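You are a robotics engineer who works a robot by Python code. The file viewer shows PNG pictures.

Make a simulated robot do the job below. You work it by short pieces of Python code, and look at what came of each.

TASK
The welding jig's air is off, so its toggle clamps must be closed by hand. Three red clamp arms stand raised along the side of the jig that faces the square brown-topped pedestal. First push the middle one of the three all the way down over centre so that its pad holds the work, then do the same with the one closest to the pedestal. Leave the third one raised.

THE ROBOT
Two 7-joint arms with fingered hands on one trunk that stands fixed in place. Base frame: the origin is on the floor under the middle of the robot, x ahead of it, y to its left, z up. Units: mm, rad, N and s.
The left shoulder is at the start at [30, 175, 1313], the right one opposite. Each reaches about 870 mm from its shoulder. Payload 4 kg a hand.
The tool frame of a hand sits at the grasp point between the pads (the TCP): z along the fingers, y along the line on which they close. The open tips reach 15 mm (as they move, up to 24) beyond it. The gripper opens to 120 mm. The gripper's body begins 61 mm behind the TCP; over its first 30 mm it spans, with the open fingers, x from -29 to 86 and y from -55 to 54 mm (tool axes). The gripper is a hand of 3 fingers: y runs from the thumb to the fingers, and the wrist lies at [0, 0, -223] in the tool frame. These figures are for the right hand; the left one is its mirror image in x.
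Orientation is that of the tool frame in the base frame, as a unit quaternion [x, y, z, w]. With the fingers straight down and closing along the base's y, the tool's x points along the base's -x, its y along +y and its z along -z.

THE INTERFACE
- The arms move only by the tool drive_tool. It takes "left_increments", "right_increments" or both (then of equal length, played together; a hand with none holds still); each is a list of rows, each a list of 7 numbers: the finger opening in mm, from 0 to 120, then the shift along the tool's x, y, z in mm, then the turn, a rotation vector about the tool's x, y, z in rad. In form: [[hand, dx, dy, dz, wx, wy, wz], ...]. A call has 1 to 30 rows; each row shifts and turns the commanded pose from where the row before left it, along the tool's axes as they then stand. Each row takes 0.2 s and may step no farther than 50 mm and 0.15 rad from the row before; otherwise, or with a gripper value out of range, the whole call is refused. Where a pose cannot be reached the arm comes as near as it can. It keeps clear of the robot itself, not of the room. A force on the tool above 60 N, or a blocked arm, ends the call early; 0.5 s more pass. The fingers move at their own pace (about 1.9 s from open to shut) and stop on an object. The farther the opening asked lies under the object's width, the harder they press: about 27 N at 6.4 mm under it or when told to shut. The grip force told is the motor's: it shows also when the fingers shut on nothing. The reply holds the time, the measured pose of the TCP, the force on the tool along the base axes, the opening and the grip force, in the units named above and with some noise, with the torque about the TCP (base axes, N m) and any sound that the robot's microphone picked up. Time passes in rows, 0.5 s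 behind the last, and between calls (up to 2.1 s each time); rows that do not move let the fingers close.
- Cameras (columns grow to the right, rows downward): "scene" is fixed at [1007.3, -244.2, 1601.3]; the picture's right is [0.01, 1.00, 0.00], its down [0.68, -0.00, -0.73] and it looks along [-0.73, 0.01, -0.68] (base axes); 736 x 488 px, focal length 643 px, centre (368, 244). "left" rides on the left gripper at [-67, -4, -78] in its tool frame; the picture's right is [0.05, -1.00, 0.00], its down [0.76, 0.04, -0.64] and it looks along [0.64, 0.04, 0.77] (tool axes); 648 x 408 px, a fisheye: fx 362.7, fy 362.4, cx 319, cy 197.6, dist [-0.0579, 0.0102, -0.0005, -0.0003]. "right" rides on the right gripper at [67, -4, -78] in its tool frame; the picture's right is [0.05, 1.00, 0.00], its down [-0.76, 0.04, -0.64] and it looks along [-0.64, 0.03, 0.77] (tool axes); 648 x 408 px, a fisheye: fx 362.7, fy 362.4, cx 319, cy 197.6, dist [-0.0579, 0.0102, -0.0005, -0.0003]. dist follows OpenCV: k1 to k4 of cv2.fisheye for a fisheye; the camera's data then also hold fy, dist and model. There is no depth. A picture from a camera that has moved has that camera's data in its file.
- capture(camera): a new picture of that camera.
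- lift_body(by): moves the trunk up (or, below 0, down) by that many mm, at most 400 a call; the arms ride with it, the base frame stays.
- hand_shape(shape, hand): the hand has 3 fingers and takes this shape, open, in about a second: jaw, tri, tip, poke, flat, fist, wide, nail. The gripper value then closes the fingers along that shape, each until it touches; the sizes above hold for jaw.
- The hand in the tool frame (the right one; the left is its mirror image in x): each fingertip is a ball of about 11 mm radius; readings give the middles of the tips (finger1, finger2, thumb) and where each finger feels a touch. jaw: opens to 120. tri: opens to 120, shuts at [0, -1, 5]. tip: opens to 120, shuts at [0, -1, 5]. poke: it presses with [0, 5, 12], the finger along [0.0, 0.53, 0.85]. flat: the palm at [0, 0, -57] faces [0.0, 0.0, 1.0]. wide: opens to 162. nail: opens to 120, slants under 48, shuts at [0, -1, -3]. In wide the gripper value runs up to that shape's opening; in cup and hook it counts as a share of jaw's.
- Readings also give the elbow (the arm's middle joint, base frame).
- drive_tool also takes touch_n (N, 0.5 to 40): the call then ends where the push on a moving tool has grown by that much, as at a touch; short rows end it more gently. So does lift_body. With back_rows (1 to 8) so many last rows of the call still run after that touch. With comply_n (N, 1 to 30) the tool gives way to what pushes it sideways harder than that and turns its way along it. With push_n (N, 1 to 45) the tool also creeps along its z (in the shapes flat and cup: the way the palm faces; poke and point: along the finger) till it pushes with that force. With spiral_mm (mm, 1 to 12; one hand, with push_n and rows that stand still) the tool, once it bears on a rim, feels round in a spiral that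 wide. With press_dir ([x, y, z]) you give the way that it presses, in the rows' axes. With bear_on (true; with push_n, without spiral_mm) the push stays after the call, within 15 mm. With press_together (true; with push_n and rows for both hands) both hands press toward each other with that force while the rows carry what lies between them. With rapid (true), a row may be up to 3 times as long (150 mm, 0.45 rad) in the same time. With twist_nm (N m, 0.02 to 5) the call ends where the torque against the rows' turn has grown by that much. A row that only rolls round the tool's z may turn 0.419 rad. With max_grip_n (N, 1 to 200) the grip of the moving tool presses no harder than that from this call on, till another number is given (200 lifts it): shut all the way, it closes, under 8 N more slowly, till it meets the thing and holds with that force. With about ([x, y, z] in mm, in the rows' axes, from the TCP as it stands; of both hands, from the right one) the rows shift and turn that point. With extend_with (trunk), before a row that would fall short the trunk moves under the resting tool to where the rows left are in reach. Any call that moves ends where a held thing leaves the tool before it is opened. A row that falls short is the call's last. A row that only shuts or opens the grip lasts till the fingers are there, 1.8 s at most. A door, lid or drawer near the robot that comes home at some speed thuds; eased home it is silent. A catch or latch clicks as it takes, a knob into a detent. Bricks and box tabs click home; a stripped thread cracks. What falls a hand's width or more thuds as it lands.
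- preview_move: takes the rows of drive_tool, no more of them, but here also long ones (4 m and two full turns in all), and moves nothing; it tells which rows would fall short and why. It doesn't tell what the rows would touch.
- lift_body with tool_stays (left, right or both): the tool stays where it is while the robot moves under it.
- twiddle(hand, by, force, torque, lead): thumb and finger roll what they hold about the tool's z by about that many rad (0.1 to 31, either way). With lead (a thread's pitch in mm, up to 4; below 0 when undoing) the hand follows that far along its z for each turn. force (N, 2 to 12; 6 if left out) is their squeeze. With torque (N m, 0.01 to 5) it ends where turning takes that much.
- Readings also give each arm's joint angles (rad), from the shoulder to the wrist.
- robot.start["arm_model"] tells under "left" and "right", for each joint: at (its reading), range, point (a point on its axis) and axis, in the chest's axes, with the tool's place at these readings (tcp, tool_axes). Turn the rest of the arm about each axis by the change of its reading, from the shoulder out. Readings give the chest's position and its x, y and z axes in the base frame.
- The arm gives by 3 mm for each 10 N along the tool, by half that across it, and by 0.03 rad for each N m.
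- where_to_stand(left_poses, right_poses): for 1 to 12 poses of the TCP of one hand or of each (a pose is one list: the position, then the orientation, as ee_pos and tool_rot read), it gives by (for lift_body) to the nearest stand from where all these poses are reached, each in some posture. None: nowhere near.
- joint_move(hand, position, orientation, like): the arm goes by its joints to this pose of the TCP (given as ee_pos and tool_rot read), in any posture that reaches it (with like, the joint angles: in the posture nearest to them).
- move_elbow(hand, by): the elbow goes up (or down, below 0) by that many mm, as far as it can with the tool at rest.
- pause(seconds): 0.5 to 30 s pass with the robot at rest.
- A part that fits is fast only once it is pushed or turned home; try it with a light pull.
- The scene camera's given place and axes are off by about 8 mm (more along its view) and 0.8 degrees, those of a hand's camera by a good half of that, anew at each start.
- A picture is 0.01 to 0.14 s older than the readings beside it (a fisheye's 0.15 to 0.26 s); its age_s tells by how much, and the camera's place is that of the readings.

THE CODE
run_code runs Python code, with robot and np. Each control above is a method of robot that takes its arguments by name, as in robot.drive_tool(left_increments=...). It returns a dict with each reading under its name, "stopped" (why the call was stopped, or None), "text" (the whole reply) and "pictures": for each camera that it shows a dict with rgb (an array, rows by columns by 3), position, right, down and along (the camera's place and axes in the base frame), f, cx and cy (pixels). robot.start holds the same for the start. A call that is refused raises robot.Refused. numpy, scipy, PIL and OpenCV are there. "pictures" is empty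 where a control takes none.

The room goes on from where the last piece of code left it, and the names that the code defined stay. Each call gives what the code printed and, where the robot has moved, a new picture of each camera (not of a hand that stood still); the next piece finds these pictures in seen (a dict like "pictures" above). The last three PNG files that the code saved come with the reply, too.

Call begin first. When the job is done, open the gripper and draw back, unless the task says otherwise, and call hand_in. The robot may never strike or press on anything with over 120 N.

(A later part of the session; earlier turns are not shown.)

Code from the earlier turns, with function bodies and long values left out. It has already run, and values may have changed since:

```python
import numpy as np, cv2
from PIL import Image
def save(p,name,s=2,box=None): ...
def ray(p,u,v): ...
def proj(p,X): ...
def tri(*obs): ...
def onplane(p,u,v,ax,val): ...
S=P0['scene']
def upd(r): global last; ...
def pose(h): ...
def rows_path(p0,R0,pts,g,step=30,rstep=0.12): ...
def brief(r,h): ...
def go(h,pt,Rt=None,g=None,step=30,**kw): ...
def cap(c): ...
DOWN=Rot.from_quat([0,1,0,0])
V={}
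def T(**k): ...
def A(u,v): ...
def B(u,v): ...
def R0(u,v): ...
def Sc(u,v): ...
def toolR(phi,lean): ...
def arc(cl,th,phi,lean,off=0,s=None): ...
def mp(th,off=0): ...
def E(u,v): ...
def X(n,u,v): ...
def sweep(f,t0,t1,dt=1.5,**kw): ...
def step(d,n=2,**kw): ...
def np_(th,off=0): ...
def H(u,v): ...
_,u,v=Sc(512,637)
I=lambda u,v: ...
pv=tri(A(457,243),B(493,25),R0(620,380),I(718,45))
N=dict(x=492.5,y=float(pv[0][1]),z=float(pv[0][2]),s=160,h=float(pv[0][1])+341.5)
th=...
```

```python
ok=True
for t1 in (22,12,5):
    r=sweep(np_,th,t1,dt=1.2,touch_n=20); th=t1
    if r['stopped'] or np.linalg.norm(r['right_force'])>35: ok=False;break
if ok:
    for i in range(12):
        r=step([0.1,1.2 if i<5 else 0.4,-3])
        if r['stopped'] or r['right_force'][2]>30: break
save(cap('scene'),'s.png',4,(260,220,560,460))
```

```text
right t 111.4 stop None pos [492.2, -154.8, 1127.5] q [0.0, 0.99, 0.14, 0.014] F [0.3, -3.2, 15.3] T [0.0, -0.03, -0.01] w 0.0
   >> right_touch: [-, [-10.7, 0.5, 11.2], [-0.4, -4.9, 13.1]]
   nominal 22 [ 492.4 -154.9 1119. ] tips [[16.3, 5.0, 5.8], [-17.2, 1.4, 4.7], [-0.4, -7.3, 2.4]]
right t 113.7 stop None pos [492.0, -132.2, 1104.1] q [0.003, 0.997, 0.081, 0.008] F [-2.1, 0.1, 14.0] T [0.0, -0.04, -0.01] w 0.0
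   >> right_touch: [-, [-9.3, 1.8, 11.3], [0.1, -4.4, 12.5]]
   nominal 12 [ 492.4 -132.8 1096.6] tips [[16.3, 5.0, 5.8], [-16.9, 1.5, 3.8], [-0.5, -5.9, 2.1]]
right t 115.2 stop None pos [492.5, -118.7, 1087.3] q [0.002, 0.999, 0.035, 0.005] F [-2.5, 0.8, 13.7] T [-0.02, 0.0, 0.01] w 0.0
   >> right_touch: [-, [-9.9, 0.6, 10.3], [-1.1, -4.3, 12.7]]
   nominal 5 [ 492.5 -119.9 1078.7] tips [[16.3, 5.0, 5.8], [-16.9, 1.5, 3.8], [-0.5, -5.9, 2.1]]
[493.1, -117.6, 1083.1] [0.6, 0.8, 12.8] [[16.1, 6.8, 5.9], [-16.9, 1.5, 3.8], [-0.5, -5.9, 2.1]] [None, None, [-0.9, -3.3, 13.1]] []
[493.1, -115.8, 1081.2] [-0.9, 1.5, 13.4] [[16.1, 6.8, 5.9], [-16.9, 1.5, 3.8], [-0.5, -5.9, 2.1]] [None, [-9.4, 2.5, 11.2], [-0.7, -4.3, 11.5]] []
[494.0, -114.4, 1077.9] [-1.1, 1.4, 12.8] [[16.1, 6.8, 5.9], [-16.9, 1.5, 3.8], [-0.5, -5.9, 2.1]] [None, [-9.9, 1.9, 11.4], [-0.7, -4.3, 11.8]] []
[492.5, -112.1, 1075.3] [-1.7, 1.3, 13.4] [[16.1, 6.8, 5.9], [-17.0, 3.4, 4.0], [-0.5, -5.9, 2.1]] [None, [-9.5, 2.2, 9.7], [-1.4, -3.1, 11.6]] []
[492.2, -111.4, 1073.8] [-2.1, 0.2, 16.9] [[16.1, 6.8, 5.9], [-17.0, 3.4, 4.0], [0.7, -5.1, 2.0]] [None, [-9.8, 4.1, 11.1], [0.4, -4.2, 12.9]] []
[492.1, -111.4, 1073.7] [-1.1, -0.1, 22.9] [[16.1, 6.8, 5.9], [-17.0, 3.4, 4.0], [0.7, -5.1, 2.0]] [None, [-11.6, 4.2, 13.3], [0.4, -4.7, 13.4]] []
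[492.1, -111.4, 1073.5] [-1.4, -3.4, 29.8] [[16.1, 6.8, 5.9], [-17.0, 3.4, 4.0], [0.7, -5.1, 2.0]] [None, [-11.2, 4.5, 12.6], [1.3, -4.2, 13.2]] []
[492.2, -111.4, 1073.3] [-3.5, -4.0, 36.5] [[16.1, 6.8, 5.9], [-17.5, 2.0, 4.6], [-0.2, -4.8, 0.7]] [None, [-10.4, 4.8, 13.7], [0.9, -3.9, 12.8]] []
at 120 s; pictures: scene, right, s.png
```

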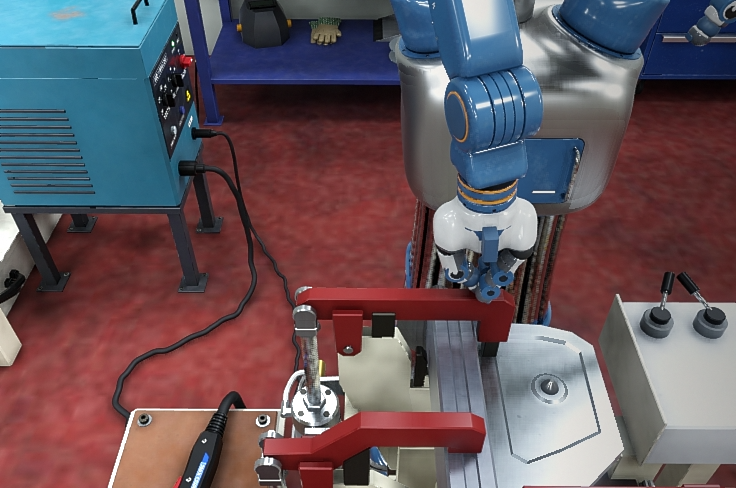

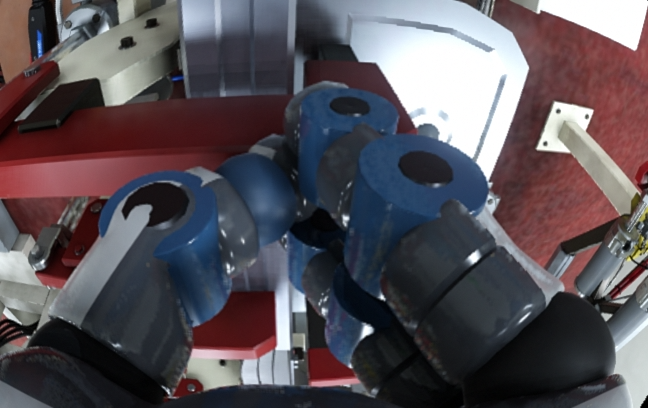

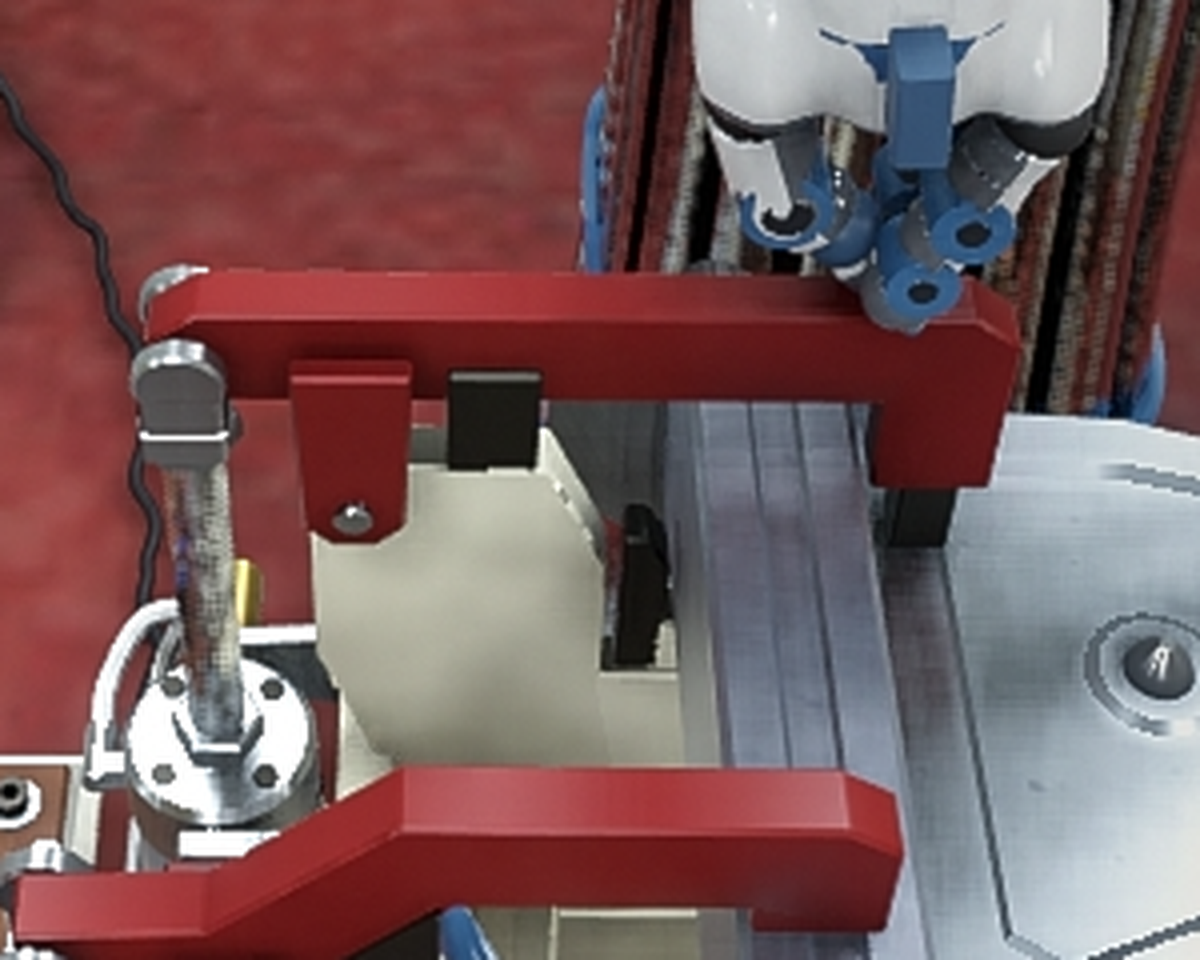

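```python
for i in range(4):
    r=step([0.2,0.2,-2.2])
    if r['stopped'] or np.linalg.norm(r['right_force'])>46: break
sA=cap('scene')
r=step([0,-1,24],n=6)
r=step([0,0,60],n=5)
r=upd(robot.pause(seconds=2))
sB=cap('scene')
im=np.vstack([f['rgb'][270:380,280:540] for f in (sA,sB)])
Image.fromarray(im).resize((1300,1100),Image.LANCZOS).save('f.png')
```

```text
[491.4, -111.7, 1074.3] [-3.4, -4.4, 41.3] [[16.1, 6.8, 5.9], [-17.5, 2.0, 4.6], [-0.2, -4.8, 0.7]] [None, [-10.5, 4.3, 13.6], [0.6, -2.7, 12.3]] []
[491.5, -111.6, 1074.1] [-5.7, -4.0, 45.4] [[16.1, 6.8, 5.9], [-17.5, 2.0, 4.6], [-0.2, -4.8, 0.7]] [None, [-10.9, 3.4, 14.3], [0.4, -3.4, 13.7]] []
[491.5, -111.7, 1074.0] [-5.3, -4.7, 49.1] [[16.1, 6.8, 5.9], [-17.5, 2.0, 4.6], [-0.2, -4.8, 0.7]] [None, [-10.8, 4.7, 14.4], [1.6, -4.2, 12.9]] []
[493.8, -112.6, 1074.5] [-0.9, -0.4, 2.8] [[16.1, 6.8, 5.9], [-17.1, 3.1, 5.9], [0.3, -6.5, 2.0]] None []
[493.6, -112.2, 1134.5] [0.4, 0.1, 0.0] [[15.7, 5.6, 6.2], [-16.4, 4.7, 6.2], [0.3, -7.0, 2.6]] None []
at 128 s; pictures: scene, right, left, f.png
```

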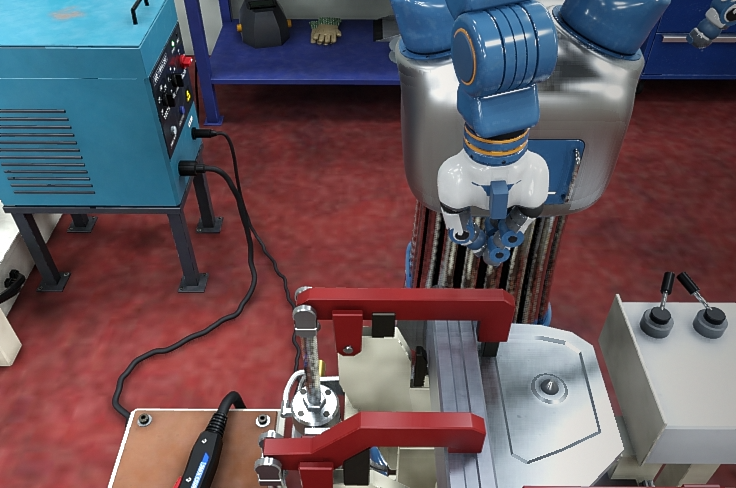

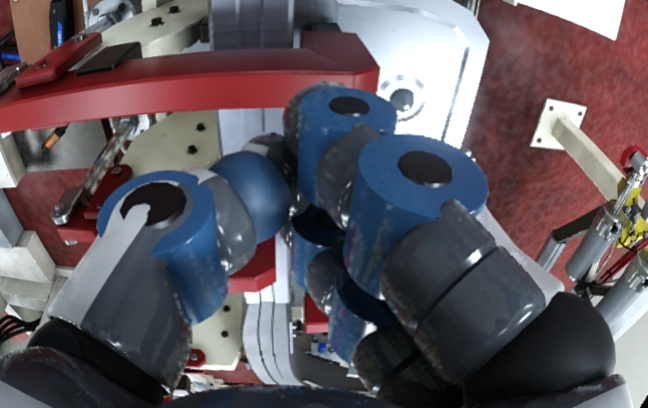

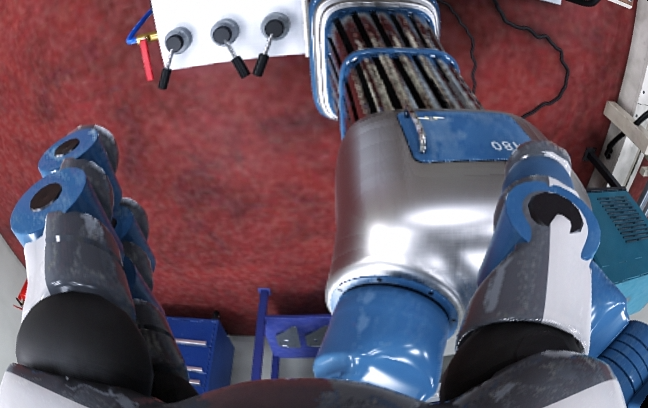

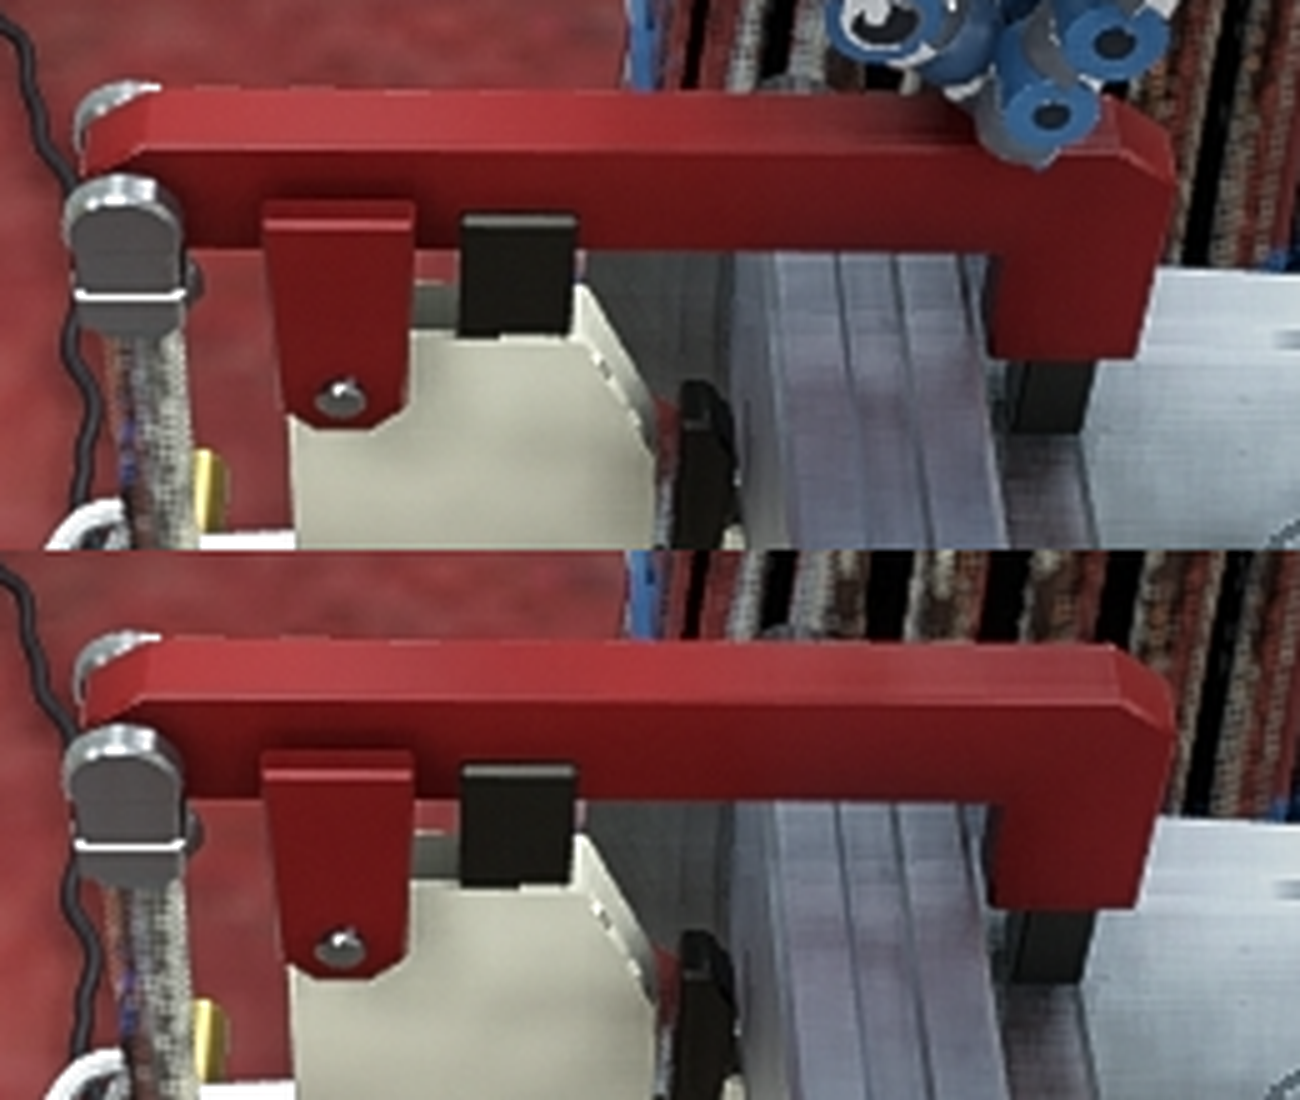

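```python
r=go('right',[480,-130,1250],DOWN,step=25)
r=go('right',[470,-300,1320],DOWN,step=25)
r=go('right',[471,-300.5,1320],DOWN,g=120)
r=upd(robot.drive_tool(right_increments=[[120,0,0,0,0,0,0]]))
r=upd(robot.pause(seconds=8))
c=cap('right')
im=np.hstack([f['rgb'][0:380,200:500] for f in (V['b'],c)])
Image.fromarray(im).resize((1500,950),Image.LANCZOS).save('f.png')
r=go('right',[405,-400,1300],DOWN,step=25)
sC=cap('scene')
d=np.abs(cv2.GaussianBlur(sC['rgb'].astype(np.float32),(5,5),0)-cv2.GaussianBlur(sB['rgb'].astype(np.float32),(5,5),0)).max(2)
print('max change on clamps',d[285:360,290:520].max(),d[405:488,250:490].max())
```

```text
right t 131.2 stop None pos [479.4, -130.8, 1251.7] q [-0.001, 1.0, 0.0, 0.0] F [0.5, -1.2, -0.5] T [0.01, -0.02, 0.02] w 0.0
right t 133.7 stop None pos [470.2, -298.7, 1318.5] q [-0.001, 1.0, 0.0, -0.001] F [-0.4, -0.5, -0.5] T [0.0, 0.0, 0.0] w 0.0
right t 134.6 stop None pos [472.3, -301.6, 1321.6] q [-0.001, 1.0, -0.001, -0.001] F [0.9, -0.1, -0.6] T [-0.02, -0.04, 0.03] w 60.7
right t 144.5 stop None pos [405.1, -399.1, 1299.1] q [-0.002, 1.0, 0.0, 0.0] F [-0.2, -0.4, -0.5] T [-0.02, 0.0, 0.0] w 119.1
max change on clamps 18.03125 111.796875
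at 144 s; pictures: scene, right, f.png
```

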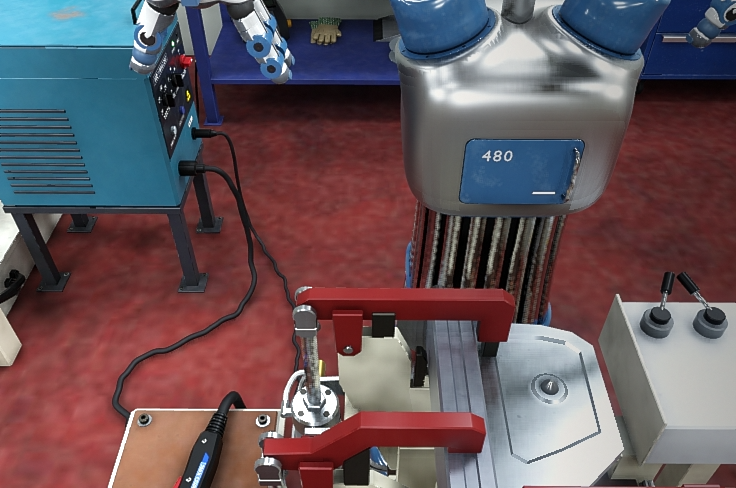

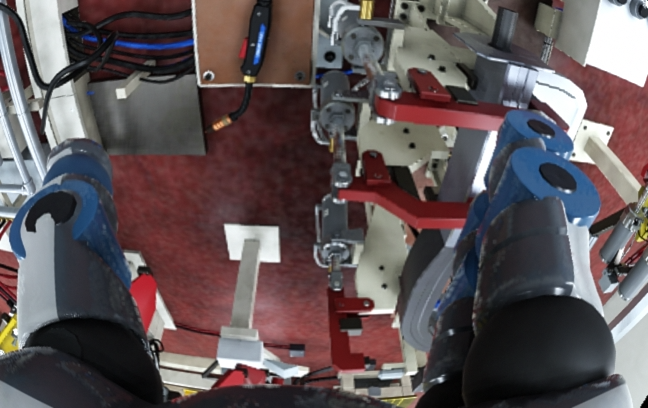

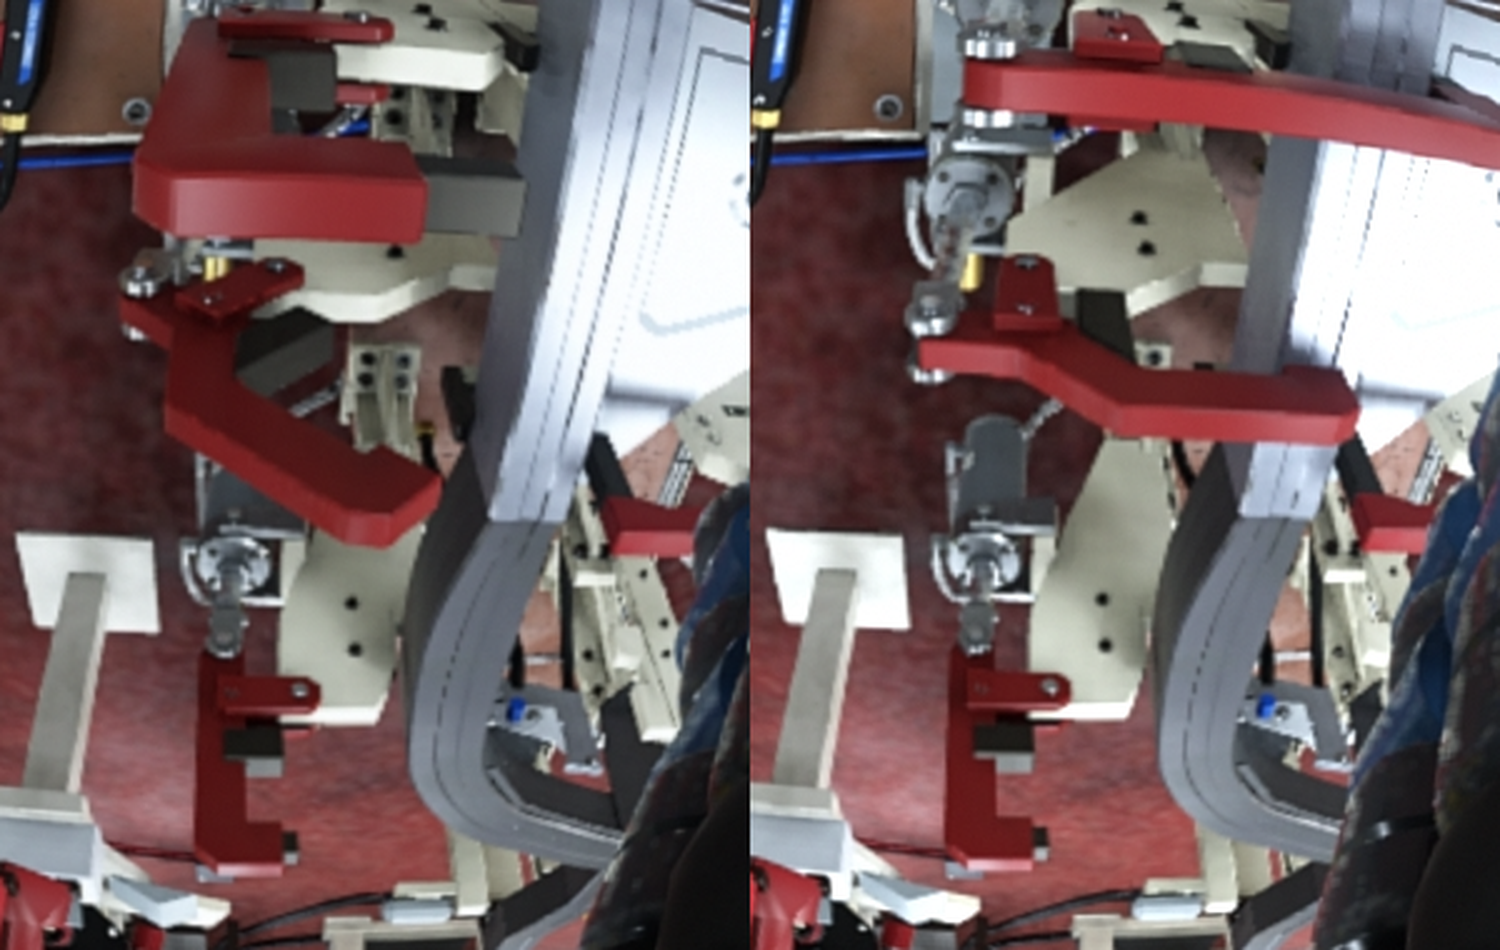

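```python
reg=d[405:488,250:490]; ys,xs=np.where(reg>40); print(xs.min()+250,xs.max()+250,ys.min()+405,ys.max()+405)
im=np.vstack([sB['rgb'][380:488,240:520],sC['rgb'][380:488,240:520],np.repeat(np.clip(d[380:488,240:520]*3,0,255).astype(np.uint8)[...,None],3,2)])
Image.fromarray(im).resize((1120,1296),Image.LANCZOS).save('f.png')
```

```text
268 278 429 463
at 144 s; pictures: f.png
```

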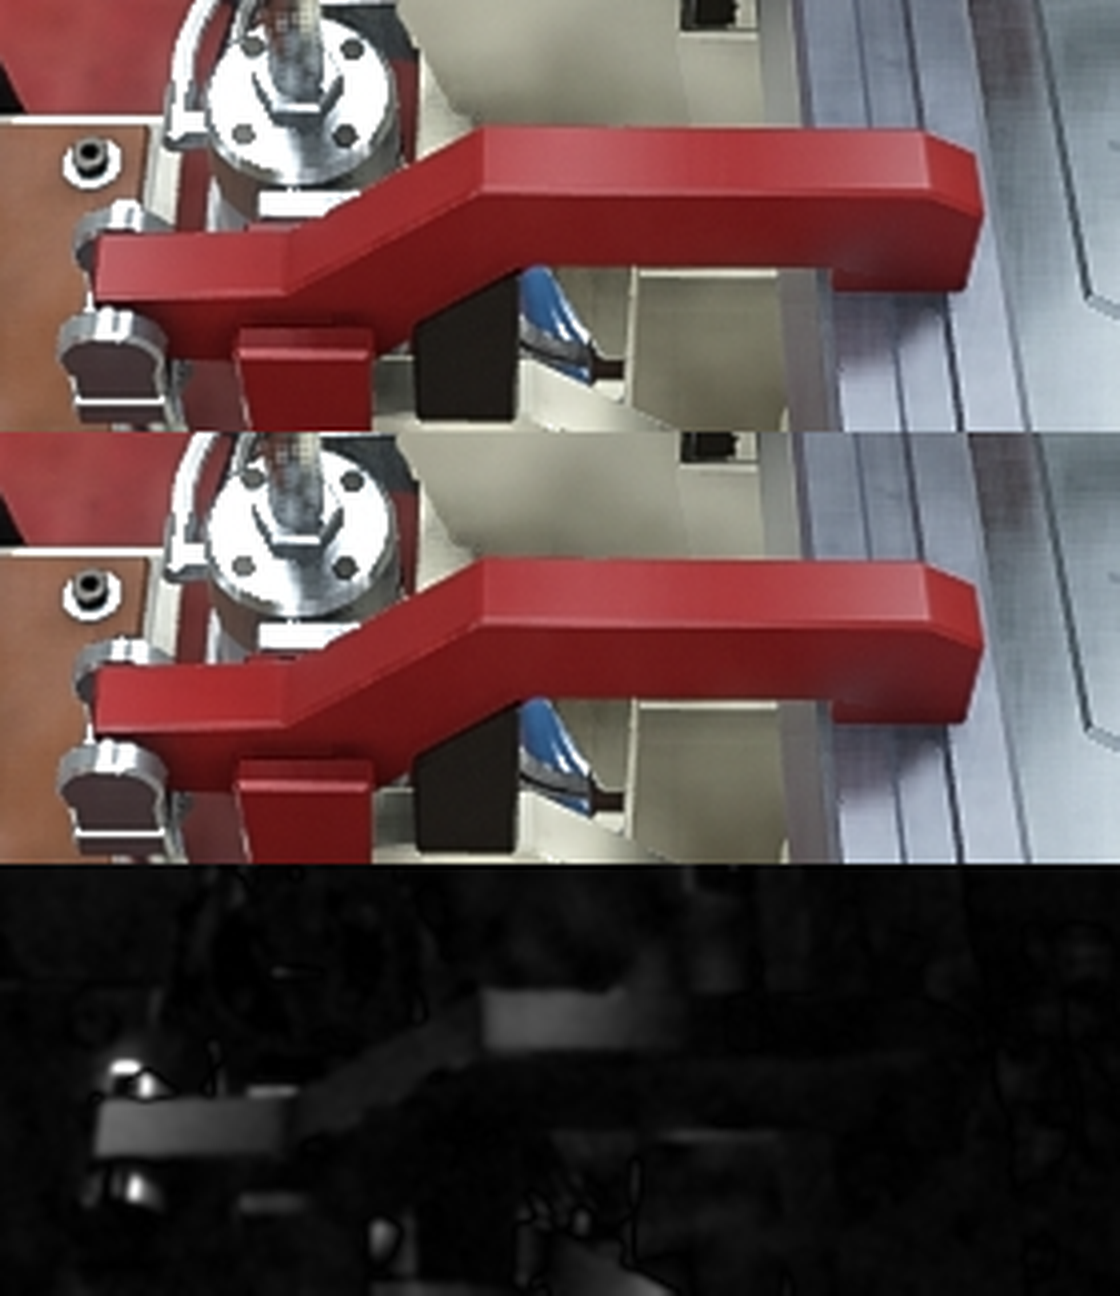

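Request:
hand_in()

```text
Handed in.
```

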